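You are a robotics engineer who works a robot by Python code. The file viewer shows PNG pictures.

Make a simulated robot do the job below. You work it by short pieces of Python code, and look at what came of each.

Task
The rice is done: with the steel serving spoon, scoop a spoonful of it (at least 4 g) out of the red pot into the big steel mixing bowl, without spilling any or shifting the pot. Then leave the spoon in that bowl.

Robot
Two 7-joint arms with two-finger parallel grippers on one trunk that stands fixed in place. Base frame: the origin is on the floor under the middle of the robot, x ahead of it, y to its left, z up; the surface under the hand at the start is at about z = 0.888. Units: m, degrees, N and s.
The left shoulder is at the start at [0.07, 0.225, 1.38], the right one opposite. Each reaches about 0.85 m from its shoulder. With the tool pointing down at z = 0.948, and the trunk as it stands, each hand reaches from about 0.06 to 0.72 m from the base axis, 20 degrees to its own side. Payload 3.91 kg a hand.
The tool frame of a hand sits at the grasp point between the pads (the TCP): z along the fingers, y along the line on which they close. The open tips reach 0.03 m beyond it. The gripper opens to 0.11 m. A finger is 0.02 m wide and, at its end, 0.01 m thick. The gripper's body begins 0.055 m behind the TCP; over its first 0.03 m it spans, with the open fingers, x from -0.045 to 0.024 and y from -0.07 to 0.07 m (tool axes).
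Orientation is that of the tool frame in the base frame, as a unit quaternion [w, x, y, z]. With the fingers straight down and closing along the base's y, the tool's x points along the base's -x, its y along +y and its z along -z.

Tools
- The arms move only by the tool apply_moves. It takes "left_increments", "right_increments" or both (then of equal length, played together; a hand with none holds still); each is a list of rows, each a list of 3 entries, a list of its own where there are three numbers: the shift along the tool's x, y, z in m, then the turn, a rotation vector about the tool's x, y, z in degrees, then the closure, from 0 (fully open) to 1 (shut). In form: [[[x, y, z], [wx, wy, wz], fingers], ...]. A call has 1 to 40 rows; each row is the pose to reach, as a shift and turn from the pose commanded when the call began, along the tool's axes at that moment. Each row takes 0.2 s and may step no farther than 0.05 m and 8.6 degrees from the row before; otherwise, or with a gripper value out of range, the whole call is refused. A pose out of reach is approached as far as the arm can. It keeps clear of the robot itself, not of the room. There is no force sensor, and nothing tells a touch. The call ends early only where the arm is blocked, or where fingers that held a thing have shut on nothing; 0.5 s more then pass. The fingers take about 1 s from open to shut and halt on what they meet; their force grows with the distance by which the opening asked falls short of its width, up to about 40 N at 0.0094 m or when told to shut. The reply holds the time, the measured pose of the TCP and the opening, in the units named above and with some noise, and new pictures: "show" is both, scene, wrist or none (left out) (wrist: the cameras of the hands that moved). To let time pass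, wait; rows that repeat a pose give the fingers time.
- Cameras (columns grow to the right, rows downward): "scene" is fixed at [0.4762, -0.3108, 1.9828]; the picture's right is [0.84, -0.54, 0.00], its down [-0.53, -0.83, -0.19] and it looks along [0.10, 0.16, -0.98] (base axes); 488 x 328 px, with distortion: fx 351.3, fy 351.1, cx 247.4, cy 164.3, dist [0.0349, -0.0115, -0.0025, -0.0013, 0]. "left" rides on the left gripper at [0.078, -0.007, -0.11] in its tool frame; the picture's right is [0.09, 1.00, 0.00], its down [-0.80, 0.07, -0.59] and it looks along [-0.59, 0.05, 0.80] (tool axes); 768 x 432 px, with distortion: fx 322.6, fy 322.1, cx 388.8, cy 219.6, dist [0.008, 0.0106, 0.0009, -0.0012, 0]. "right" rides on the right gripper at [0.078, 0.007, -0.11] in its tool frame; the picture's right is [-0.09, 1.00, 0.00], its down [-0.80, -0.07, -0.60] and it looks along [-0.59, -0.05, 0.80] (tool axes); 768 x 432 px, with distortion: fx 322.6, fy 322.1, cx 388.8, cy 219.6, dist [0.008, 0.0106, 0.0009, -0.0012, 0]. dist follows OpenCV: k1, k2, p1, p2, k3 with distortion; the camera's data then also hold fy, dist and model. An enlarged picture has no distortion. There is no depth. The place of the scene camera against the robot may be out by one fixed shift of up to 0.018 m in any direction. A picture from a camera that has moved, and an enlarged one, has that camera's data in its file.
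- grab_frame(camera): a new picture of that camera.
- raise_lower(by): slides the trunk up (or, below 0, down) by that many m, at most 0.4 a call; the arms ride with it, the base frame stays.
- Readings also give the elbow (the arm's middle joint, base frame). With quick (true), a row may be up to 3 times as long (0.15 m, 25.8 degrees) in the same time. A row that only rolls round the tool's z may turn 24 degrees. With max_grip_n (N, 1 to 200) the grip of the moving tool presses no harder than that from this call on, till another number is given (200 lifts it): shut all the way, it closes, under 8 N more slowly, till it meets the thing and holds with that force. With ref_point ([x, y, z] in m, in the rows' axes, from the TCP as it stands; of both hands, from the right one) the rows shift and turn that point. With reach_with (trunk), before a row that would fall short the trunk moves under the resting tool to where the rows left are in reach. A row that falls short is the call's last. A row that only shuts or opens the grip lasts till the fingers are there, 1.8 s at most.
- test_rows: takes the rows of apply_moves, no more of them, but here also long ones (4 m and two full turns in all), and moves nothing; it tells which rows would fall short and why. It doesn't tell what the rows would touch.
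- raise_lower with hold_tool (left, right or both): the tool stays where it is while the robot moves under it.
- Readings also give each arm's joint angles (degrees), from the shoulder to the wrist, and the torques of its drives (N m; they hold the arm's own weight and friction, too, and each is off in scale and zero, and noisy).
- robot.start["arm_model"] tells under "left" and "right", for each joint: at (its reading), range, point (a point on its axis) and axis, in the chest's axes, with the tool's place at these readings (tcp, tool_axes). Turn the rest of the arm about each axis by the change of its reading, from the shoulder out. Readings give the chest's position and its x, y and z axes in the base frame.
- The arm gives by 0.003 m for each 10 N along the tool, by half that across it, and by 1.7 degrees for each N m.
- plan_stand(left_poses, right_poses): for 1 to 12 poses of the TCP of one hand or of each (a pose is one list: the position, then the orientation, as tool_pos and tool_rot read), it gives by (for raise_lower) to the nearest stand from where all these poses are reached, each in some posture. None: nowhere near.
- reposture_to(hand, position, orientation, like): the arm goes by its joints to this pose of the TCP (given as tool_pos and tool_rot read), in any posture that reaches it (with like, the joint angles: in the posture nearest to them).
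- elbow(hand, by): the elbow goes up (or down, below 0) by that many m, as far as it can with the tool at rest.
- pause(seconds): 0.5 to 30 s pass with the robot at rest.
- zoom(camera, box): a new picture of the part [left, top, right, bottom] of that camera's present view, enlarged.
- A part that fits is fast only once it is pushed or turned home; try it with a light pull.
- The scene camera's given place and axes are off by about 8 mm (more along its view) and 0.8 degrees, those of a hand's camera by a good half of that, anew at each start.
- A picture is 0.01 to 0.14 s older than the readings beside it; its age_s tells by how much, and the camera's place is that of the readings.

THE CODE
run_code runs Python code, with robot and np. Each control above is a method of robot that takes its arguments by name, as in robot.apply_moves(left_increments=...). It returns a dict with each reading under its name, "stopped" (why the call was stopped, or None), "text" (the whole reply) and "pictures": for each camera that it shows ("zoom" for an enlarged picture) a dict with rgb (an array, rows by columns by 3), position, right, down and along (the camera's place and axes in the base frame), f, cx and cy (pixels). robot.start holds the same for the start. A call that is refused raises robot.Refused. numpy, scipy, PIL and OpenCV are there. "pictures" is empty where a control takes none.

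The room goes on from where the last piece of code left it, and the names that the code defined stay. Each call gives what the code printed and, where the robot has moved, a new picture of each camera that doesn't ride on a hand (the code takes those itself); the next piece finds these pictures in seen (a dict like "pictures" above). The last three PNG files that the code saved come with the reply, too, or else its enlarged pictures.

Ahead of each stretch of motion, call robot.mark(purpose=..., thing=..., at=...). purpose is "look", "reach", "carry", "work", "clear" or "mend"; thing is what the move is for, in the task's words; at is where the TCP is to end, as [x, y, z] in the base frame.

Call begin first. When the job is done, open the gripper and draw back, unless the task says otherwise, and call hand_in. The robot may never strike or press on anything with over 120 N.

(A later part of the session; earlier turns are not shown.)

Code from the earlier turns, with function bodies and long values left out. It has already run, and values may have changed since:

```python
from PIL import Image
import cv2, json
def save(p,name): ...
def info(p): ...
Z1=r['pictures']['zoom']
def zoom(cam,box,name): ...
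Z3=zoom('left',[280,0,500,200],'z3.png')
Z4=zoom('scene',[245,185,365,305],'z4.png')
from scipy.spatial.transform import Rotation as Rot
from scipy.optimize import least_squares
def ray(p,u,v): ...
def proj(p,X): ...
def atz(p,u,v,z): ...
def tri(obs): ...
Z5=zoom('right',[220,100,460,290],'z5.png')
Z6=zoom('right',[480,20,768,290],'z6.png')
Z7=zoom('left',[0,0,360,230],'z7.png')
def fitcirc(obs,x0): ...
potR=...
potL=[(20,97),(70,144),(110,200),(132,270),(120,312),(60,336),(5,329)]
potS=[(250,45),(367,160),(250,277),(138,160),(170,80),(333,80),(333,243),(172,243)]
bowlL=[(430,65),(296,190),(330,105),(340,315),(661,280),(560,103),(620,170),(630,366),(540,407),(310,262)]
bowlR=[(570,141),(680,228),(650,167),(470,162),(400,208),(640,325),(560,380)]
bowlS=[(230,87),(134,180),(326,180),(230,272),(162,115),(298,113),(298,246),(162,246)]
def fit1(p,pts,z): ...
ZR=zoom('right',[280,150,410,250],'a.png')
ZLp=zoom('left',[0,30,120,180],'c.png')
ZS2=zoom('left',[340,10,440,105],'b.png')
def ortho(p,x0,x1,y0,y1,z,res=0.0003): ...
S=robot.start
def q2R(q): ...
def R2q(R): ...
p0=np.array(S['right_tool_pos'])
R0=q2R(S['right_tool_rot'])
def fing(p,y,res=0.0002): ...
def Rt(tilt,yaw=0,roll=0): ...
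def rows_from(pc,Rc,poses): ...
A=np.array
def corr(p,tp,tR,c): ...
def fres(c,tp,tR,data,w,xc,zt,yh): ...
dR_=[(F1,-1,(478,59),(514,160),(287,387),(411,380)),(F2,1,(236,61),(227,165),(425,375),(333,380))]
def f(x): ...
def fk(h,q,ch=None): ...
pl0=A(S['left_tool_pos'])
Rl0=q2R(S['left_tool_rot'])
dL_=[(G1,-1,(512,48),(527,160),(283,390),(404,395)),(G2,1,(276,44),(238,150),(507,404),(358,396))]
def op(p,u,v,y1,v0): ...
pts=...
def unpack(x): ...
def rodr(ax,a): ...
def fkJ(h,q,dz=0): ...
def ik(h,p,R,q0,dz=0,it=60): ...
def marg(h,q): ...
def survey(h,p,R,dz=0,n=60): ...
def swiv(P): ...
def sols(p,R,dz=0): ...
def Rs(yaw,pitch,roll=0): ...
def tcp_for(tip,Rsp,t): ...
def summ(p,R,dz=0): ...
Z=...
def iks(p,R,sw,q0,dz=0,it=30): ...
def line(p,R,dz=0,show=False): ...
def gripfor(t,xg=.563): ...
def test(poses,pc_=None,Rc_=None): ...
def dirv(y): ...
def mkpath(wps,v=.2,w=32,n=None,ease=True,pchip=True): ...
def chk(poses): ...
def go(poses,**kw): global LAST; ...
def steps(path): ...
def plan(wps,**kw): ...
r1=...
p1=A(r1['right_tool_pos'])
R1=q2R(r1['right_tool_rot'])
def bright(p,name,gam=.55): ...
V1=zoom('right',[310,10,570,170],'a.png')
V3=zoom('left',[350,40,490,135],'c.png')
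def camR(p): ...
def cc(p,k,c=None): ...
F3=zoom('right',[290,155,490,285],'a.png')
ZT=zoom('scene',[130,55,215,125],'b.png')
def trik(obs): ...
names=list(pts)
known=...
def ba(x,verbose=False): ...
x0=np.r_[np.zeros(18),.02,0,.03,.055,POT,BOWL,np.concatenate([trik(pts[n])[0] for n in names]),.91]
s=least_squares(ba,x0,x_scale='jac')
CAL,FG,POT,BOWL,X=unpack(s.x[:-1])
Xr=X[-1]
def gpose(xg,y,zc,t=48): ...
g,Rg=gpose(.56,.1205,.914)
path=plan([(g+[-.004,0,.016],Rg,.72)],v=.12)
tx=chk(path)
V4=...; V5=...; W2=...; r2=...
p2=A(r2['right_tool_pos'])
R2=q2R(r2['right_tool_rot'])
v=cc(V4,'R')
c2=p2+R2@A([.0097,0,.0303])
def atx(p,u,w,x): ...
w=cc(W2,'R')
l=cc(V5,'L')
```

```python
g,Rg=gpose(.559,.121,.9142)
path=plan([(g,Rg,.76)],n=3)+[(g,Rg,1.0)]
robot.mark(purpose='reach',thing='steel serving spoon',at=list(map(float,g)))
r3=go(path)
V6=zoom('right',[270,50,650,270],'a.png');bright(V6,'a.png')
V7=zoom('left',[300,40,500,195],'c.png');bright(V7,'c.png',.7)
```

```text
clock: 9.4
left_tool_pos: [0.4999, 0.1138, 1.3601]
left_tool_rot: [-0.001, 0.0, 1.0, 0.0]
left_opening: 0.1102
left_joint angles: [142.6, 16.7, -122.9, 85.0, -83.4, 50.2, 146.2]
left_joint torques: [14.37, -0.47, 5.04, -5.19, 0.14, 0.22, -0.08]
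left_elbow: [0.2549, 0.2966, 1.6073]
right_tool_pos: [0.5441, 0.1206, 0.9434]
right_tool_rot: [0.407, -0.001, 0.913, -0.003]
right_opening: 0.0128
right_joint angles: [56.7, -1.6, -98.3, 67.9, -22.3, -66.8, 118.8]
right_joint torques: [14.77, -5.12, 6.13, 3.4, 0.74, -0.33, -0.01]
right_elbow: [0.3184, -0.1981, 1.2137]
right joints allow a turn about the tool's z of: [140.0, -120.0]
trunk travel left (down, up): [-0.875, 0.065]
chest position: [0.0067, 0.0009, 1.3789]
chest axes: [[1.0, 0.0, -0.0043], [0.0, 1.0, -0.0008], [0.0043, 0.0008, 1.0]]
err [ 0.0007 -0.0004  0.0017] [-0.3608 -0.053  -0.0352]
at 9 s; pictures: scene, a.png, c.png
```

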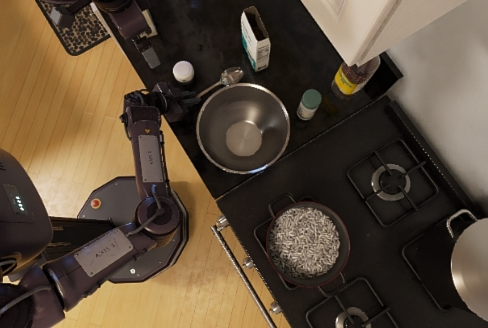

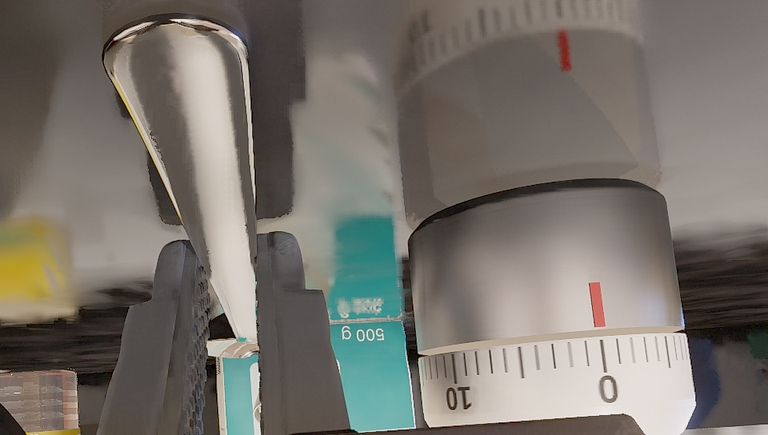

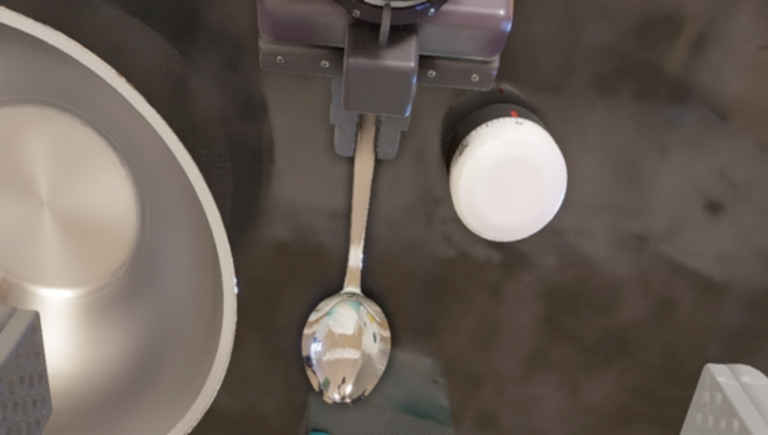

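```python
p3=A(r3['right_tool_pos']);R3=q2R(r3['right_tool_rot'])
ZP0=zoom('scene',[258,197,358,292],'a.png')
ZP1=zoom('scene',[265,213,346,272],'b.png')
def gray(im): return cv2.GaussianBlur(im.astype(np.float32).mean(2),(0,0),1.2)
def hp(im): g=gray(im);return g-cv2.GaussianBlur(g,(0,0),12)
for (cx,cy) in [(.597,-.426),(.56,-.426),(.64,-.426),(.597,-.39),(.597,-.465),(.635,-.395)]:
    out=[]
    for cams in [((ZR,'R'),(ZP0,'S')),((ZR,'R'),(ZLp,'L'))]:
        best=[]
        for z in np.arange(.965,1.02,.001):
            a=hp(ortho(cc(*cams[0]),cx-.03,cx+.03,cy-.03,cy+.03,z,.0005));b=hp(ortho(cc(*cams[1]),cx-.03,cx+.03,cy-.03,cy+.03,z,.0005))
            m=cv2.matchTemplate(a[8:-8,8:-8],b[10:-10,10:-10],cv2.TM_CCOEFF_NORMED);best.append((round(float(m.mean()),2),round(float(z),3)))
        out.append(max(best))
    print(cx,cy,out)
zr=.992
print('rice edge',fit1(cc(Z5,'R'),[(390,337),(480,312),(525,265),(300,305),(265,278),(440,335),(537,222),(230,165)],zr),fit1(cc(Z4,'S'),[(340,160),(325,210),(270,254),(315,97),(260,62),(147,150),(165,220),(200,68),(220,255)],zr))
for z in [.92,.93,.94,.95]: print(z,np.linalg.norm(atz(cc(ZLp,'L'),345,225,z)[:2]-POT[:2]),np.linalg.norm(atz(cc(Z5,'R'),375,37,z)[:2]-POT[:2]))
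print('inner rim',[np.linalg.norm(atz(cc(Z5,'R'),*uv,1.04)[:2]-POT[:2]).round(4) for uv in [(350,105),(546,260),(450,130)]])
print('bowl flat',fit1(cc(Z3,'L'),[(145,167),(71,235),(219,245),(150,313)],.915))
l=cc(V7,'L');print([atz(l,*uv,z) for uv,z in [((343,404),.934),((352,291),.931),((302,345),.931),((392,345),.931)]])
```

```text
0.597 -0.426 [(0.48, 0.988), (0.18, 0.988)]
0.56 -0.426 [(0.47, 0.988), (0.12, 0.983)]
0.64 -0.426 [(0.36, 0.988), (0.21, 0.986)]
0.597 -0.39 [(0.57, 0.993), (0.38, 0.994)]
0.597 -0.465 [(0.53, 0.985), (1.0, 1.02)]
0.635 -0.395 [(0.52, 0.992), (0.38, 0.993)]
rice edge (array([ 0.594 , -0.4209,  0.0949]), np.float64(0.0019)) (array([ 0.5953, -0.4253,  0.0969]), np.float64(0.0011))
0.92 0.09090410086979837 0.09433021444509451
0.93 0.09685407950726538 0.09759730389270056
0.94 0.10326160783397852 0.10089044644426098
0.95 0.11004679168754783 0.10420717214785151
inner rim [np.float64(0.1003), np.float64(0.1015), np.float64(0.1)]
bowl flat (array([ 0.6197, -0.0693,  0.0576]), np.float64(0.0002))
[array([0.7321, 0.1215, 0.934 ]), array([0.6523, 0.121 , 0.931 ]), array([0.6921, 0.0916, 0.931 ]), array([0.6871, 0.1499, 0.931 ])]
at 9 s; pictures: a.png, b.png
```

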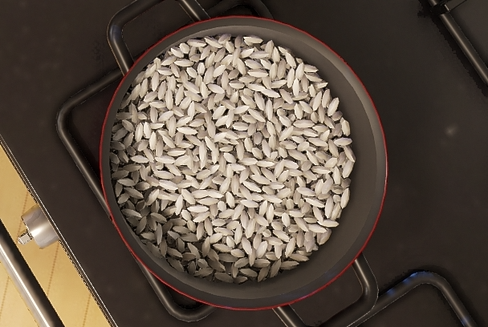

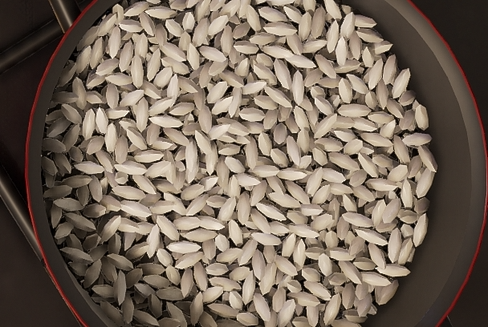

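```python
TIP0=A([.733,.1213,.934]);GP=p3-TIP0;GR=Rg.copy()
def sp(tip,Rsp,gr=1.0): return A(tip)+Rsp@GP,Rsp@GR,gr
def tipof(p,R): Rsp=R@GR.T;return p-Rsp@GP,Rsp
pc=A([.596,-.425,0]);bc=A([.620,-.070,0]);YAW=15;d=dirv(YAW);d2=dirv(25)
def pp_(s,z,pitch): return sp(pc+s*d+z*Z,Rs(YAW,pitch))
lift=[sp(TIP0+[-.012,0,.10],Rs(0,0)),sp(TIP0+[-.018,-.015,.16],Rs(2,0))]
carry=[sp([.68,-.1,1.095],Rs(15,5)),sp([.62,-.35,1.085],Rs(YAW,20)),pp_(0,1.055,32),pp_(-.012,1.008,41)]
scoop=[pp_(.015,.972,42),pp_(.04,.965,39),pp_(.064,.965,35),pp_(.072,.976,30),pp_(.074,.995,24.5),pp_(.071,1.02,17),pp_(.06,1.05,8),pp_(.05,1.082,0)]
rest=[sp(bc+.04*d2+1.08*Z,Rs(25,0)),sp(bc+.04*d2+.96*Z,Rs(25,40,60)),sp(bc+.04*d2+.92*Z,Rs(25,42))]
tx=chk(lift+carry+scoop+rest);print(tx)
H0=zoom('right',[290,40,470,260],'a.png')
if 'every' in tx:
    path=plan(lift,v=.14);print(len(path))
    robot.mark(purpose='carry',thing='steel serving spoon',at=list(map(float,carry[-1][0])))
    r4=go(path)
    H1=zoom('right',[290,40,470,260],'a.png')
    Image.fromarray(np.hstack([H0['rgb'][:,200:570],H1['rgb'][:,200:570]])).save('a.png')
    L4=robot.grab_frame(camera='left')['pictures']['left'];save(L4,'l1.png')
```

```text
every row is in reach
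9
clock: 12.3
left_tool_pos: [0.4999, 0.1135, 1.3601]
left_tool_rot: [-0.001, 0.0, 1.0, 0.0]
left_opening: 0.1102
left_joint angles: [142.5, 16.7, -122.9, 85.1, -83.3, 50.1, 146.3]
left_joint torques: [14.12, -0.62, 4.89, -4.97, 0.07, 0.19, -0.1]
left_elbow: [0.2583, 0.2951, 1.6061]
right_tool_pos: [0.5234, 0.0993, 1.1054]
right_tool_rot: [0.404, -0.019, 0.914, 0.008]
right_opening: 0.0131
right_joint angles: [47.0, 5.5, -65.0, 94.6, -44.9, -86.9, 108.4]
right_joint torques: [14.48, -5.29, 5.67, 5.49, 0.85, -0.44, 0.03]
right_elbow: [0.2965, -0.2376, 1.1843]
right joints allow a turn about the tool's z of: [180.0, -350.0]
trunk travel left (down, up): [-0.875, 0.065]
chest position: [0.0074, 0.0012, 1.3793]
chest axes: [[1.0, 0.0, -0.0043], [0.0, 1.0, -0.0006], [0.0043, 0.0006, 1.0]]
err [-0.0028  0.0003  0.002 ] [-0.0535  0.3069  0.3632]
at 12 s; pictures: scene, a.png, l1.png
```

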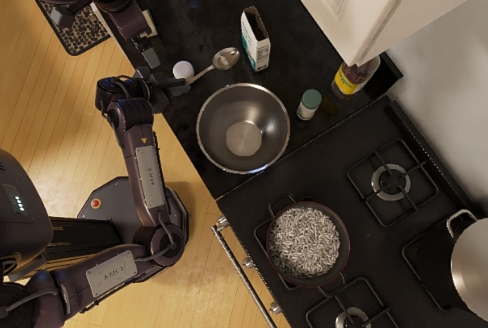

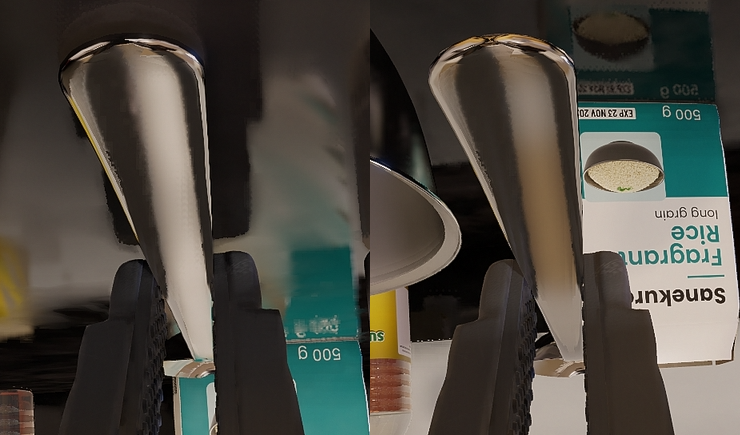

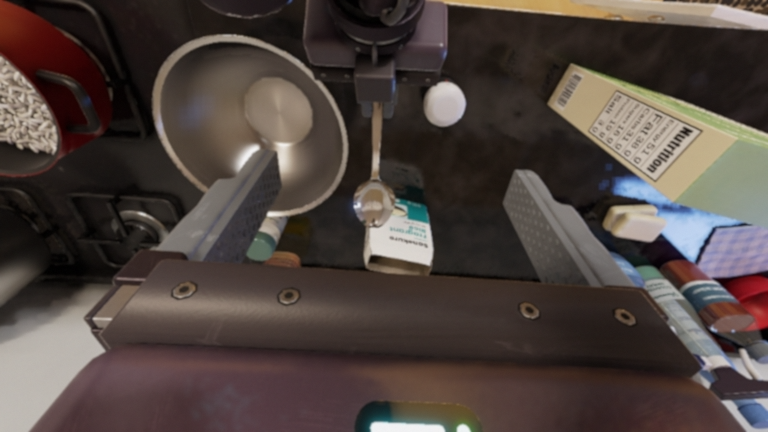

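```python
# spoon + finger points in the spoon's frame (origin at the tip)
SPTS=[]
for rr in [0,.4,.7,1]:
    for a in np.linspace(0,2*np.pi,16,endpoint=False): SPTS.append([-.041+.041*rr*np.cos(a),.03*rr*np.sin(a),-.002-.0193*(1-rr**2.3)])
for x in np.linspace(-.08,-.267,30):
    z=np.interp(-x,[.08,.1,.17,.24,.267],[-.006,-.004,-.012,-.0213,-.0213]);wd=np.interp(-x,[.08,.12,.25],[.0045,.0047,.009])
    SPTS+=[[x,wd,z],[x,-wd,z]]
NS=len(SPTS)
for zz in np.linspace(.03,-.055,10):
    for xx in [-.01,.01]:
        for yy in [-1,1]: SPTS.append(GP+GR@A([xx,yy*(.018 if zz>.01 else .026),zz]))
for xx,yy,zz in [(.024,.07,-.055),(.024,.07,-.085),(-.045,.07,-.055),(.035,.07,-.11),(.1,.025,-.095),(.11,.025,-.125)]:
    for sg in [-1,0,1]: SPTS.append(GP+GR@A([xx,sg*yy,zz]))
SPTS=A(SPTS)
prof_pot=A([[np.interp(z,[.93,1.043],[.093,.1]),z] for z in np.linspace(.93,1.043,60)]+[[r_,1.043] for r_ in np.linspace(.1,.108,5)])
prof_bowl=A([[r_,.915] for r_ in np.linspace(0,.055,28)]+[[.055+(.123-.055)*np.sin(a)**1.25,.915+.121*(1-np.cos(a))] for a in np.linspace(0,np.pi/2,70)]+[[r_,1.036] for r_ in np.linspace(.123,.13,5)])
def clear(pose,c,prof,sl=slice(None)):
    tip,Rsp=tipof(pose[0],pose[1]);W=tip+SPTS[sl]@Rsp.T;rz=np.c_[np.linalg.norm(W[:,:2]-c[:2],axis=1),W[:,2]]
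    D=np.linalg.norm(rz[:,None]-prof[None],axis=2).min(1);return round(float(D.min()),4),int(D.argmin())
path=plan(carry,v=.2,w=30)
for ps in path+scoop: print(tipof(*ps[:2])[0].round(3),clear(ps,pc,prof_pot),clear(ps,bc,prof_bowl))
tx=chk(path+scoop+rest);print(len(path),tx)
```

```text
[0.715 0.104 1.094] (0.3658, 164) (0.0534, 43)
[0.714 0.095 1.094] (0.3548, 164) (0.0489, 27)
[0.712 0.082 1.095] (0.3368, 164) (0.0425, 27)
[0.709 0.063 1.095] (0.3121, 164) (0.0387, 0)
[0.705 0.038 1.095] (0.2815, 164) (0.0406, 0)
[0.7   0.01  1.095] (0.2505, 164) (0.047, 127)
[ 0.694 -0.018  1.095] (0.2218, 164) (0.0508, 107)
[ 0.689 -0.048  1.095] (0.1959, 164) (0.0546, 127)
[ 0.683 -0.08   1.095] (0.1736, 164) (0.0543, 126)
[ 0.678 -0.114  1.095] (0.1559, 164) (0.0577, 127)
[ 0.671 -0.149  1.095] (0.1345, 126) (0.05, 28)
[ 0.663 -0.184  1.096] (0.1096, 59) (0.0447, 16)
[ 0.654 -0.22   1.096] (0.0817, 43) (0.0508, 18)
[ 0.644 -0.255  1.095] (0.0578, 44) (0.0693, 34)
[ 0.635 -0.289  1.094] (0.0414, 30) (0.0926, 50)
[ 0.627 -0.321  1.09 ] (0.0366, 16) (0.1179, 50)
[ 0.62  -0.351  1.085] (0.0409, 34) (0.1434, 50)
[ 0.612 -0.383  1.076] (0.0548, 50) (0.1724, 51)
[ 0.604 -0.413  1.065] (0.0593, 23) (0.1998, 51)
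[ 0.595 -0.425  1.054] (0.048, 24) (0.2106, 51)
[ 0.59  -0.427  1.038] (0.0385, 24) (0.2112, 51)
[ 0.587 -0.428  1.022] (0.0307, 40) (0.2118, 51)
[ 0.585 -0.428  1.011] (0.0275, 40) (0.2125, 51)
[ 0.584 -0.428  1.008] (0.026, 66) (0.2128, 51)
[ 0.61  -0.421  0.972] (0.0165, 80) (0.2073, 51)
[ 0.635 -0.415  0.965] (0.0168, 88) (0.2007, 52)
[ 0.658 -0.408  0.965] (0.0117, 126) (0.1948, 52)
[ 0.666 -0.406  0.976] (0.0116, 126) (0.1913, 52)
[ 0.667 -0.406  0.995] (0.0101, 126) (0.1885, 51)
[ 0.665 -0.407  1.02 ] (0.0104, 126) (0.1869, 51)
[ 0.654 -0.409  1.05 ] (0.0151, 127) (0.1899, 51)
[ 0.644 -0.412  1.082] (0.0266, 127) (0.1969, 51)
24 every row is in reach
at 12 s; pictures: scene
```

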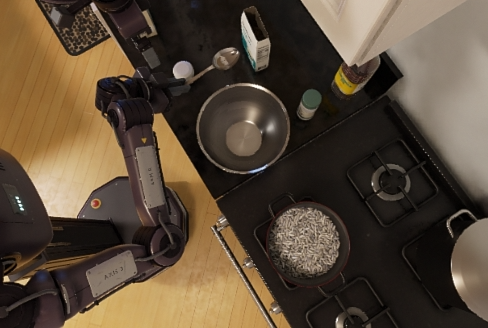

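```python
robot.mark(purpose='carry',thing='steel serving spoon to the red pot',at=list(map(float,carry[-1][0])))
r5=go(path)
def overlay(p,k,r,name,extra=None):
    im=np.ascontiguousarray(p['rgb']).astype(np.uint8).copy();tip,Rsp=tipof(A(r['right_tool_pos']),q2R(r['right_tool_rot']))
    for uv in proj(cc(p,k),tip+SPTS[48:64]@Rsp.T): cv2.circle(im,tuple(int(round(x)) for x in uv),1,(0,255,0),-1)
    a=np.linspace(0,2*np.pi,36)
    for q in [POT,BOWL]:
        Xs=np.c_[q[0]+q[3]*np.cos(a),q[1]+q[3]*np.sin(a),0*a+q[2]];Xs=Xs[(Xs-p['position'])@p['along']>.03]
        for uv in proj(cc(p,k),Xs): cv2.circle(im,tuple(int(round(x)) for x in np.clip(uv,-1e4,1e4)),1,(0,255,255),-1)
    Image.fromarray(im).save(name)
W5=robot.grab_frame(camera='right')['pictures']['right'];overlay(W5,'R',r5,'w1.png')
overlay(zoom('scene',[235,185,365,300],'a.png'),'S',r5,'a.png')
overlay(zoom('left',[0,0,200,190],'b.png'),'L',r5,'b.png')
```

```text
clock: 18.1
left_tool_pos: [0.4994, 0.1112, 1.36]
left_tool_rot: [-0.001, 0.0, 1.0, 0.001]
left_opening: 0.1102
left_joint angles: [142.5, 16.7, -123.1, 84.9, -83.4, 50.2, 146.0]
left_joint torques: [14.02, -0.89, 4.75, -5.3, 0.12, 0.22, -0.11]
left_elbow: [0.2543, 0.2958, 1.6069]
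right_tool_pos: [0.4524, -0.4641, 1.1405]
right_tool_rot: [0.062, -0.132, 0.989, 0.008]
right_opening: 0.0131
right_joint angles: [-22.1, 116.6, 6.0, 101.1, -59.4, 19.3, 99.4]
right_joint torques: [10.42, 13.41, 6.91, -3.03, 0.3, -0.12, 0.02]
right_elbow: [0.1394, -0.4947, 1.4946]
right joints allow a turn about the tool's z of: [80.0, -290.0]
trunk travel left (down, up): [-0.875, 0.065]
chest position: [0.0059, -0.003, 1.3791]
chest axes: [[1.0, 0.0, -0.0039], [0.0, 1.0, 0.0017], [0.0039, -0.0017, 1.0]]
err [-0.0004 -0.      0.0015] [ 0.0142 -0.1724  0.2026]
at 18 s; pictures: scene, w1.png, a.png, b.png
```

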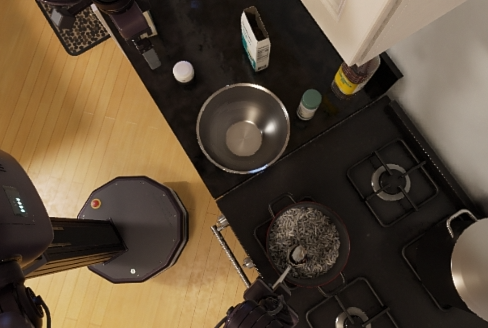

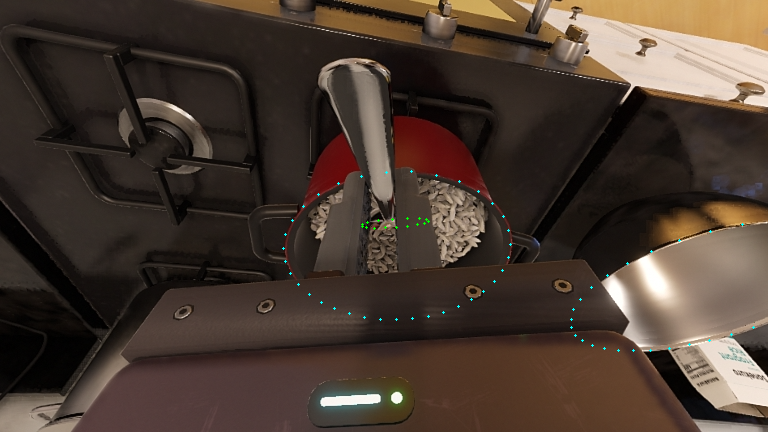

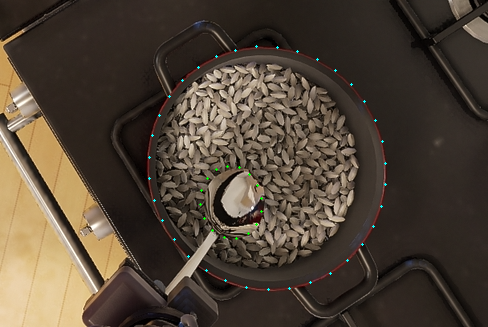

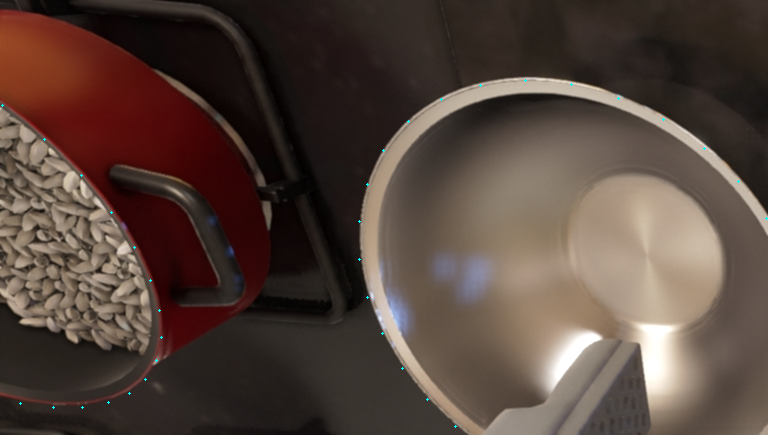

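```python
scoop=[pp_(.008,.977,42),pp_(.036,.964,39.5),pp_(.064,.963,35),pp_(.072,.974,30.5),pp_(.074,.994,24.5),pp_(.071,1.02,17),pp_(.06,1.05,8),pp_(.045,1.08,0)]
path=plan(scoop[:2],v=.045,w=15);tx=chk(path+scoop[2:]+rest);print(len(path),tx,[clear(ps,pc,prof_pot) for ps in path])
if 'every' in tx:
    robot.mark(purpose='work',thing='scoop rice out of the red pot',at=list(map(float,scoop[-1][0])))
    r6=go(path)
    H2=zoom('right',[290,40,470,260],'b.png')
    Image.fromarray(np.hstack([H1['rgb'][:,200:570],H2['rgb'][:,200:570]])).save('b.png')
    overlay(zoom('scene',[235,185,365,300],'a.png'),'S',r6,'a.png')
```

```text
11 every row is in reach [(0.0255, 67), (0.024, 68), (0.0219, 73), (0.0195, 74), (0.0176, 76), (0.0162, 78), (0.0154, 80), (0.0151, 84), (0.0149, 86), (0.0152, 88), (0.0151, 88)]
clock: 20.7
left_tool_pos: [0.4989, 0.1112, 1.3602]
left_tool_rot: [-0.001, 0.0, 1.0, 0.001]
left_opening: 0.1102
left_joint angles: [142.5, 16.7, -123.0, 84.9, -83.4, 50.2, 146.0]
left_joint torques: [14.5, -0.92, 4.35, -5.28, 0.09, 0.22, -0.11]
left_elbow: [0.2593, 0.2962, 1.6055]
right_tool_pos: [0.4954, -0.4523, 1.096]
right_tool_rot: [0.075, -0.131, 0.989, 0.01]
right_opening: 0.0128
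right_joint angles: [-41.2, 121.7, 15.0, 94.0, -48.6, 19.1, 104.0]
right_joint torques: [12.82, 9.67, 6.2, -3.03, 0.58, -0.21, -0.04]
right_elbow: [0.1911, -0.4791, 1.4892]
right joints allow a turn about the tool's z of: [70.0, -290.0]
trunk travel left (down, up): [-0.875, 0.065]
chest position: [0.0054, -0.0028, 1.3791]
chest axes: [[1.0, 0.0, -0.0034], [0.0, 1.0, 0.0016], [0.0034, -0.0016, 1.0]]
err [-0.0005  0.0002  0.0046] [ 0.0524 -0.1664  0.0912]
at 22 s; pictures: scene, b.png, a.png
```

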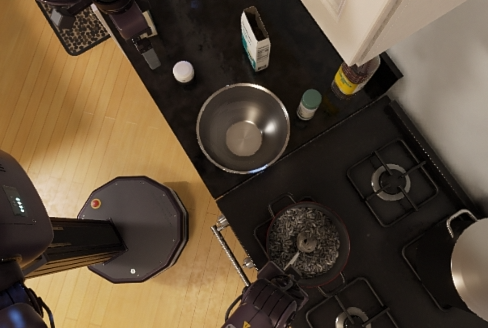

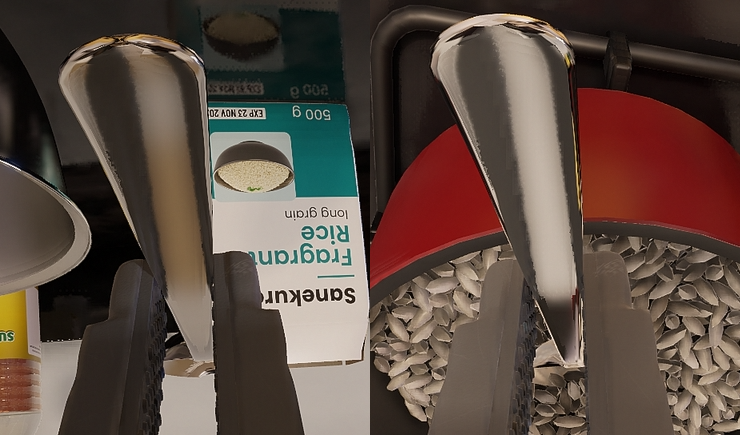

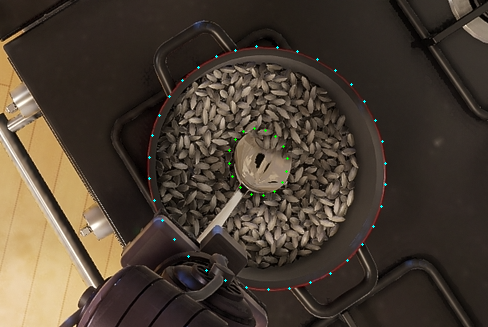

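```python
Q1=zoom('scene',[265,213,346,272],'a.png');Image.fromarray(cv2.resize((255*(Q1['rgb']/255.)**.6).astype(np.uint8),None,fx=2,fy=2,interpolation=cv2.INTER_CUBIC)).save('a.png')
Q2=zoom('left',[0,50,110,170],'b.png');overlay(Q2,'L',r6,'b.png')
Q3=zoom('right',[320,185,450,260],'c.png');bright(Q3,'c.png',.7)
# gravity model from the free readings
def greg(q):
    p,R,J,P=fkJ('right',q);Ax=J[3:].T/.2;cols=[]
    for pt,n in [(P[3],3),(P[4],4),(P[5],5),(p,7),(p+.1*R[:,0],7)]:
        cols.append([(np.cross(Ax[i],pt-P[i])[2]*9.81 if i<n else 0) for i in range(7)])
    return A(cols).T
rs=[S,r1,r2,r4,r5];Wt=1/A([.7,.7,.5,.4,.08,.08,.04])
M=np.vstack([greg(r['right_joint angles'])*Wt[:,None] for r in rs]);y=np.concatenate([A(r['right_joint torques'])*Wt for r in rs]);mm=np.linalg.lstsq(M,y,rcond=None)[0];print(mm)
def force(r):
    q=r['right_joint angles'];res=A(r['right_joint torques'])-greg(q)@mm;p,R,J,P=fkJ('right',q);tip=tipof(p,R)[0];Jt=np.cross(J[3:].T/.2,tip-P)
    return res.round(2),np.linalg.lstsq(-Jt*Wt[:,None],res*Wt,rcond=None)[0].round(1)
for r in rs+[r6]: print(force(r))
```

```text
[ 2.8516  1.1082  0.693   0.6828 -0.0786]
(array([ 0.23,  0.47, -0.48, -0.49, -0.06, -0.05, -0.03]), array([ 0.2,  0.1, -0.7]))
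(array([-0.66, -0.07, -0.52,  0.13, -0.04, -0.01,  0.01]), array([1.1, 0.2, 0.1]))
(array([-0.87, -0.1 , -0.1 ,  0.3 , -0.13, -0.01, -0.04]), array([ 1.2,  0. , -0.1]))
(array([-0.15, -0.88, -0.44,  0.09,  0.13, -0.16,  0.03]), array([ 0.7,  0.4, -0.7]))
(array([ 0.11,  1.43, -0.13, -0.24, -0.03, -0.08,  0.02]), array([ 0.4,  0.3, -1. ]))
(array([ 0.16,  0.43, -0.32, -0.03,  0.21, -0.15, -0.04]), array([-1.1, -0.2,  1. ]))
at 27 s; pictures: a.png, b.png, c.png
```

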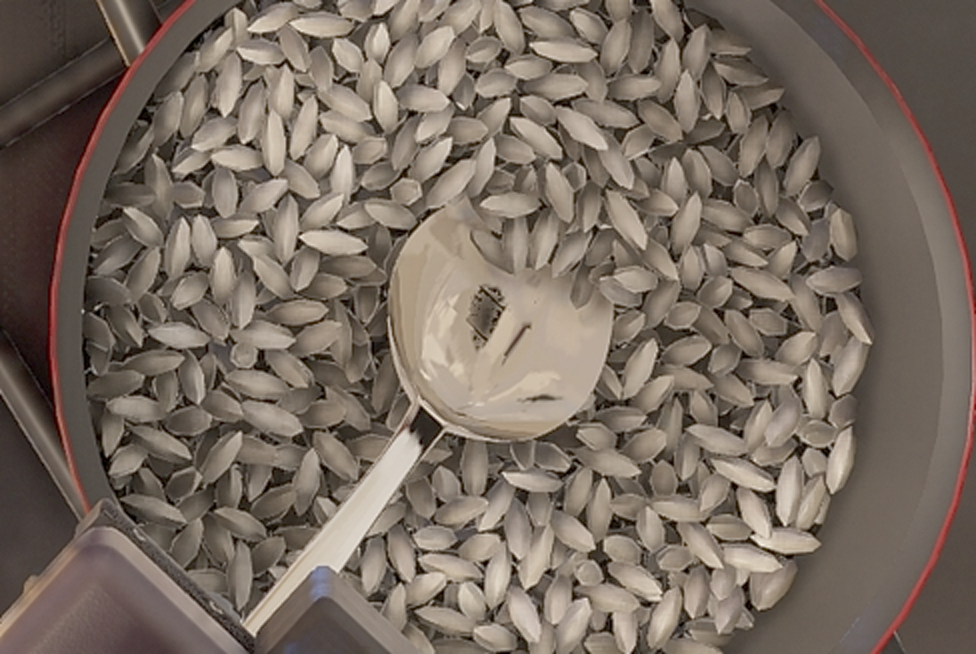

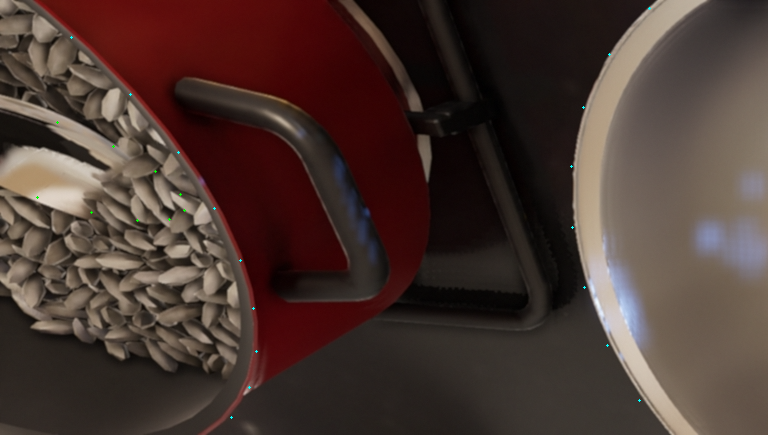

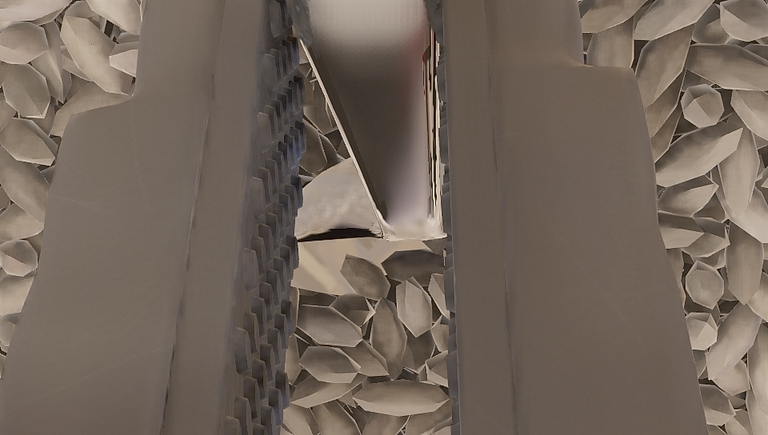

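```python
sw=[pp_(.058,.958,38.5),pp_(.072,.961,34)]
up=[pp_(.077,.975,29),pp_(.076,.995,24),pp_(.071,1.02,17),pp_(.06,1.05,8),pp_(.045,1.08,0)]
path=plan(sw,v=.03,w=10);tx=chk(path+up+rest);print(len(path),tx,[clear(ps,pc,prof_pot) for ps in path+up])
if 'every' in chk(path+up):
    robot.mark(purpose='work',thing='scoop rice out of the red pot',at=list(map(float,up[-1][0])))
    r7=go(path);print(force(r7))
    H3=zoom('right',[290,40,470,260],'b.png')
    Image.fromarray(np.hstack([H2['rgb'][:,200:570],H3['rgb'][:,200:570]])).save('b.png')
    Q=zoom('scene',[255,195,360,292],'a.png');Q['rgb']=(255*(Q['rgb']/255.)**.6).astype(np.uint8);overlay(Q,'S',r7,'a.png');Image.open('a.png').resize((976,654),Image.BICUBIC).save('a.png')
```

```text
9 every row is in reach [(0.0157, 89), (0.0152, 126), (0.0133, 126), (0.0126, 126), (0.0126, 126), (0.0132, 126), (0.0146, 126), (0.0143, 98), (0.0135, 99), (0.0118, 99), (0.0103, 126), (0.0104, 126), (0.0151, 127), (0.0268, 89)]
clock: 33.3
left_tool_pos: [0.4993, 0.1113, 1.3601]
left_tool_rot: [-0.001, 0.0, 1.0, 0.001]
left_opening: 0.1102
left_joint angles: [142.5, 16.7, -123.0, 84.9, -83.4, 50.2, 146.0]
left_joint torques: [14.68, -0.36, 4.93, -4.78, 0.14, 0.16, -0.09]
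left_elbow: [0.258, 0.2972, 1.6064]
right_tool_pos: [0.5197, -0.4445, 1.0783]
right_tool_rot: [0.122, -0.13, 0.984, 0.014]
right_opening: 0.0128
right_joint angles: [-46.0, 120.6, 17.6, 92.9, -42.0, 15.8, 104.8]
right_joint torques: [13.77, 9.69, 6.88, -3.38, 0.87, -0.09, -0.08]
right_elbow: [0.1961, -0.4805, 1.4733]
right joints allow a turn about the tool's z of: [70.0, -300.0]
trunk travel left (down, up): [-0.875, 0.065]
chest position: [0.0059, -0.0029, 1.379]
chest axes: [[1.0, 0.0001, -0.0038], [-0.0001, 1.0, 0.0017], [0.0038, -0.0017, 1.0]]
err [0.0002 0.0017 0.0039] [-0.2037 -0.1622  0.0226]
(array([ 0.77,  1.14,  0.2 , -0.57,  0.32,  0.  , -0.08]), array([ 0.2, -0.3, -1.6]))
at 35 s; pictures: scene, b.png, a.png
```

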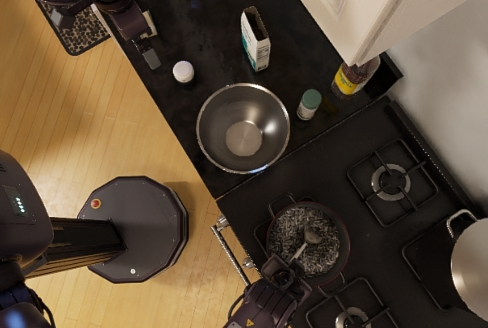

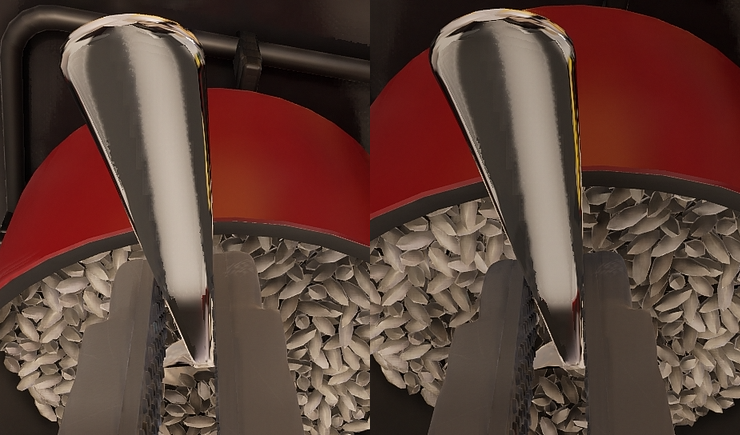

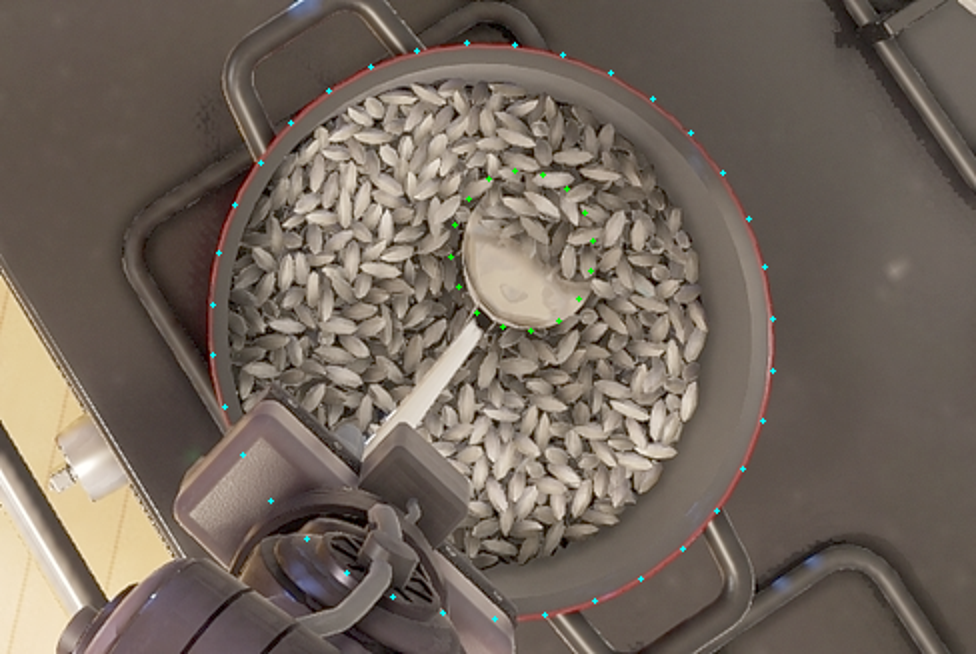

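```python
up=[pp_(.077,.972,29.3),pp_(.079,.99,24.3),pp_(.076,1.015,17.3),pp_(.067,1.045,8.5),pp_(.05,1.083,-2)]
path=plan(up,v=.05,w=16);tx=chk(path);print(len(path),tx,chk(path+rest),[clear(ps,pc,prof_pot) for ps in path])
def look(r,box=[255,195,360,292]):
    Q=zoom('scene',box,'a.png');Q['rgb']=(255*(Q['rgb']/255.)**.7).astype(np.uint8);overlay(Q,'S',r,'a.png');Image.open('a.png').resize((976,654),Image.BICUBIC).save('a.png')
if 'every' in tx:
    robot.mark(purpose='work',thing='scoop rice out of the red pot',at=list(map(float,up[-1][0])))
    r8=go(path);print(force(r8))
    H4=zoom('right',[290,40,470,260],'b.png')
    Image.fromarray(np.hstack([H1['rgb'][:,200:570],H4['rgb'][:,200:570]])).save('b.png')
    look(r8)
    overlay(zoom('left',[0,70,120,200],'c.png'),'L',r8,'c.png')
```

```text
18 every row is in reach every row is in reach [(0.0131, 99), (0.012, 99), (0.0106, 99), (0.0098, 99), (0.0111, 99), (0.0106, 126), (0.0086, 126), (0.0072, 126), (0.0071, 126), (0.0079, 127), (0.0088, 126), (0.0099, 127), (0.0119, 127), (0.0147, 127), (0.0179, 127), (0.0203, 127), (0.0219, 127), (0.0224, 127)]
clock: 42.5
left_tool_pos: [0.4994, 0.1113, 1.3599]
left_tool_rot: [-0.001, 0.0, 1.0, 0.001]
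left_opening: 0.1102
left_joint angles: [142.4, 16.6, -123.2, 84.7, -83.4, 50.2, 145.8]
left_joint torques: [14.11, -0.86, 5.13, -5.19, 0.1, 0.17, -0.06]
left_elbow: [0.256, 0.2962, 1.6025]
right_tool_pos: [0.4619, -0.4617, 1.0863]
right_tool_rot: [0.418, -0.119, 0.899, 0.054]
right_opening: 0.0129
right_joint angles: [-36.8, 53.1, 39.8, 109.3, -49.8, -5.9, 57.7]
right_joint torques: [5.07, 11.44, 7.58, 3.88, 1.48, 0.42, -0.03]
right_elbow: [-0.0193, -0.4731, 1.2357]
right joints allow a turn about the tool's z of: [130.0, -240.0]
trunk travel left (down, up): [-0.875, 0.065]
chest position: [0.0032, -0.0022, 1.3796]
chest axes: [[1.0, 0.0, -0.0031], [0.0, 1.0, 0.0018], [0.0031, -0.0018, 1.0]]
err [ 0.0001 -0.      0.0005] [-0.1699  0.1044  0.0169]
(array([ 1.45,  0.76, -0.11,  0.  ,  0.09, -0.06, -0.03]), array([-3. , -0.7,  1.1]))
at 43 s; pictures: scene, b.png, a.png, c.png
```

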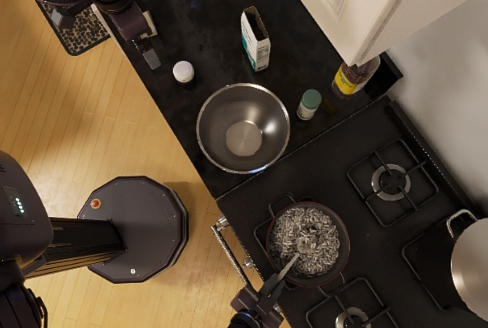

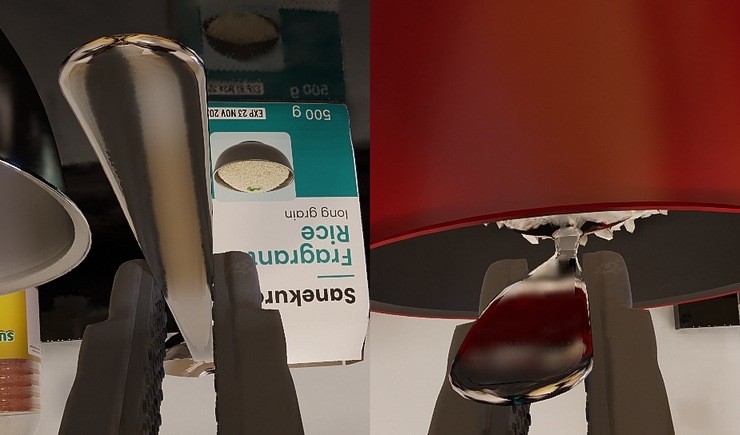

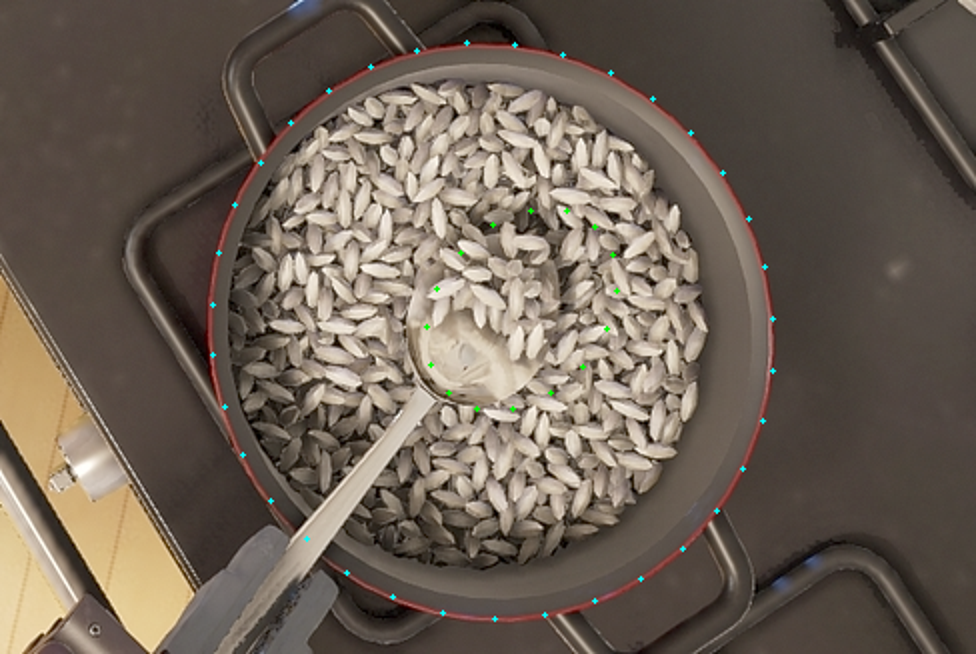

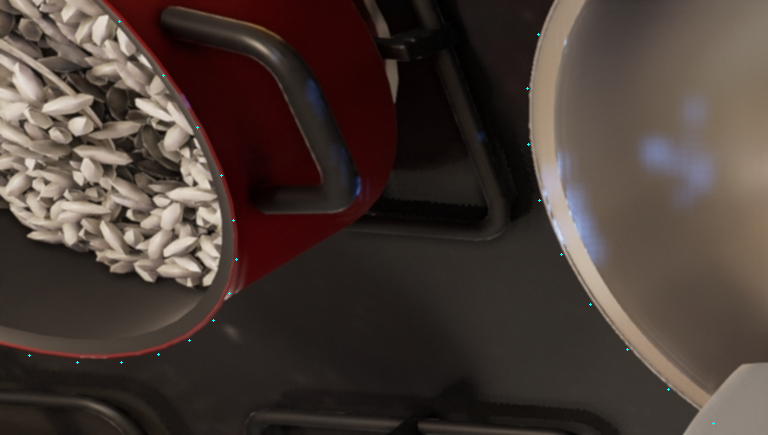

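```python
p8=A(r8['right_tool_pos']);R8=q2R(r8['right_tool_rot'])
H5=zoom('right',[300,120,460,260],'b.png');bright(H5,'b.png',.6);info(H5)
S8=zoom('scene',[240,220,335,320],'a.png');Image.fromarray(cv2.resize((255*(S8['rgb']/255.)**.6).astype(np.uint8),None,fx=2,fy=2,interpolation=cv2.INTER_CUBIC)).save('a.png')
L8=zoom('left',[0,0,100,130],'c.png');bright(L8,'c.png',.8)
```

```text
{'position': array([ 0.3316, -0.4901,  1.0988]), 'right': array([-0.202 ,  0.9772,  0.0655]), 'down': array([ 0.0782, -0.0506,  0.9957]), 'along': array([ 0.9763,  0.2063, -0.0662]), 'f': 1001.4, 'cx': 411.0, 'cy': 309.5, 'age_s': 0.021, 'rgb': (435, 768, 3)}
at 43 s; pictures: b.png, a.png, c.png
```

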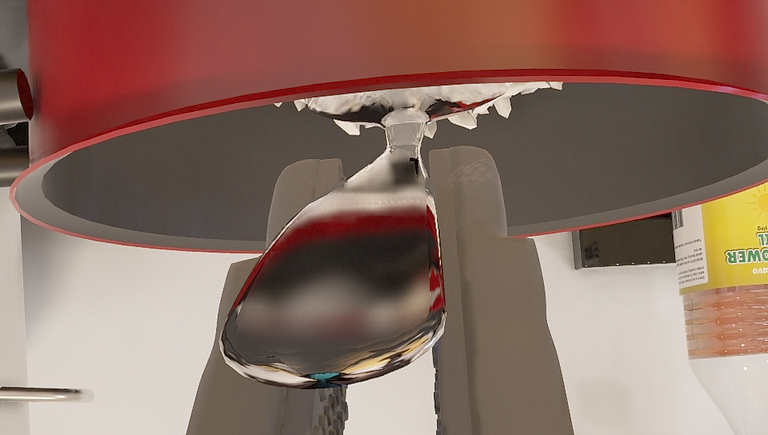

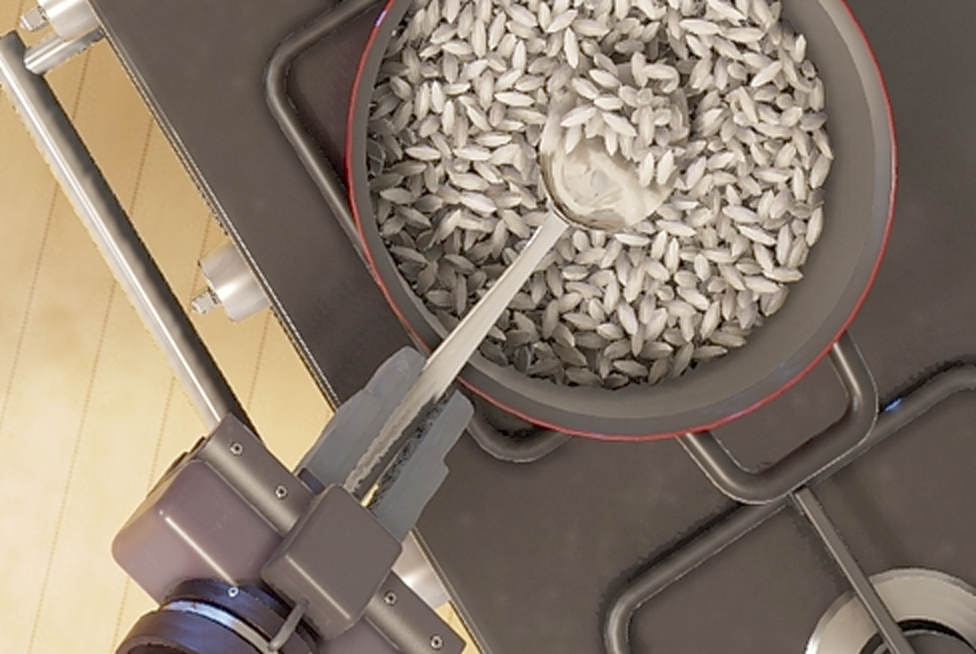

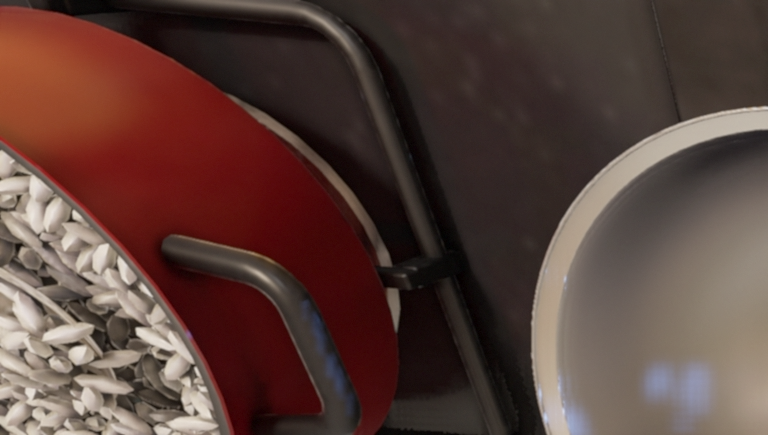

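```python
END=A([-.2655,0,-.0198]);NECK=A([-.0795,0,-.003])
def spoon_world(p,R,x):  # x: dx,dz of pivot, extra pitch
    tip,Rsp=tipof(p,R);PIV=A([-.18,0,-.0115]);Rx=Rs(0,x[2])
    return tip+Rsp@(PIV+[x[0],0,x[1]]-Rx@PIV),Rsp@Rx
def fitsp(p,R,obs,x0=[0,0,20]):
    def f(x):
        tip,Rsp=spoon_world(p,R,x);r=[]
        for k,pic,X,uv,sg in obs:
            o,dd=ray(cc(pic,k),*uv);r+=list(np.cross(tip+Rsp@X-o,dd)/sg)
        return r+[x[0]/.004,x[1]/.004]
    s=least_squares(f,x0,x_scale=[.001,.001,1]);return s.x,np.abs(s.fun).max()
print('after lift',fitsp(A(r4['right_tool_pos']),q2R(r4['right_tool_rot']),[('R',H1,END,(330,38),.0005),('R',H1,NECK,(403,361),.001)],[0,0,0]))
x8,e=fitsp(p8,R8,[('R',H5,END,(325,379),.0005),('R',H5,NECK,(404,117),.001),('S',S8,NECK,(281,108.5),.002)]);print(x8,e)
tip8,Rs8=spoon_world(p8,R8,x8);W=tip8+SPTS[:NS]@Rs8.T;print(tip8,W[:,2].min(),W[W[:,2].argmin()],Rot.from_matrix(Rs8).as_euler('ZYX',degrees=True))
im=np.ascontiguousarray(L8['rgb']).copy()
for uv in proj(cc(L8,'L'),W[48:64]): cv2.circle(im,tuple(int(round(x)) for x in uv),2,(0,255,0),-1)
Image.fromarray(im[150:,:300]).resize((900,855),Image.BICUBIC).save('c.png')
print('rim check',fit1(cc(H5,'R'),[(10,195),(100,135),(300,92),(500,77),(700,82),(200,252),(550,235),(740,190)],1.043))
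for z in [1.037,1.04,1.046]: print(fit1(cc(H5,'R'),[(10,195),(100,135),(300,92),(500,77),(700,82),(200,252),(550,235),(740,190)],z))
```

```text
after lift (array([ 0.0058, -0.001 , -1.1858]), np.float64(2.428330183250672))
[ 0.0006  0.0012 27.4504] 0.9075735751693098
[ 0.6332 -0.4152  0.9996] 0.9930886877385723 [ 0.6039 -0.4231  0.9931] [14.9514 25.5952 -0.152 ]
rim check (array([ 0.6069, -0.4235,  0.1129]), np.float64(0.002))
(array([ 0.6384, -0.4164,  0.1254]), np.float64(0.0023))
(array([ 0.6227, -0.42  ,  0.1191]), np.float64(0.0021))
(array([ 0.5912, -0.4271,  0.1066]), np.float64(0.0019))
at 43 s; pictures: c.png
```

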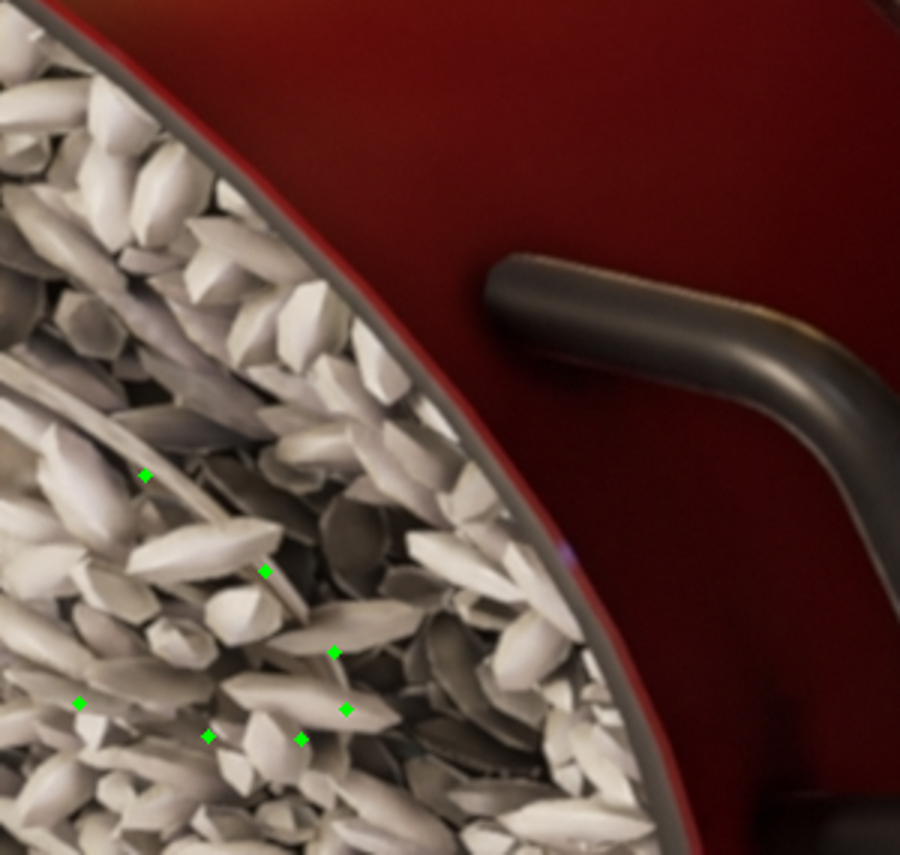

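```python
uv=proj(cc(seen['scene'],'S'),tip8+Rs8@A([-.035,0,0]))[0];print(uv)
C1=zoom('scene',[int(uv[0]-24),int(uv[1]-17),int(uv[0]+24),int(uv[1]+17)],'a.png');info(C1)
im=cv2.resize(C1['rgb'],None,fx=2,fy=2,interpolation=cv2.INTER_CUBIC)
for q in proj(cc(C1,'S'),W[48:64]): cv2.circle(im,tuple(int(round(2*x)) for x in q),2,(0,255,0),-1)
Image.fromarray(im).save('a.png')
o=ortho(cc(ZR,'R'),.57,.64,-.46,-.39,.989,.0001);Image.fromarray(o).save('b.png')
print(fitsp(A(r5['right_tool_pos']),q2R(r5['right_tool_rot']),[('R',W5,END,(354,61),.0005)],[0,0,0]),fitsp(A(r4['right_tool_pos']),q2R(r4['right_tool_rot']),[('R',H1,END,(330,38),.0005)],[0,0,0]))
```

```text
[307.3965 240.6125]
{'position': array([ 0.4762, -0.3108,  1.9828]), 'right': array([ 0.8435, -0.5371,  0.    ]), 'down': array([-0.5275, -0.8283, -0.1889]), 'along': array([ 0.1015,  0.1594, -0.982 ]), 'f': 3391.0, 'cx': -331.1, 'cy': -567.3, 'age_s': 0.022, 'rgb': (327, 488, 3)}
(array([ 0.0065,  0.0008, -1.6901]), np.float64(1.6223678194909241)) (array([ 0.0069,  0.0011, -3.2265]), np.float64(1.721880729960165))
at 43 s; pictures: a.png, b.png
```

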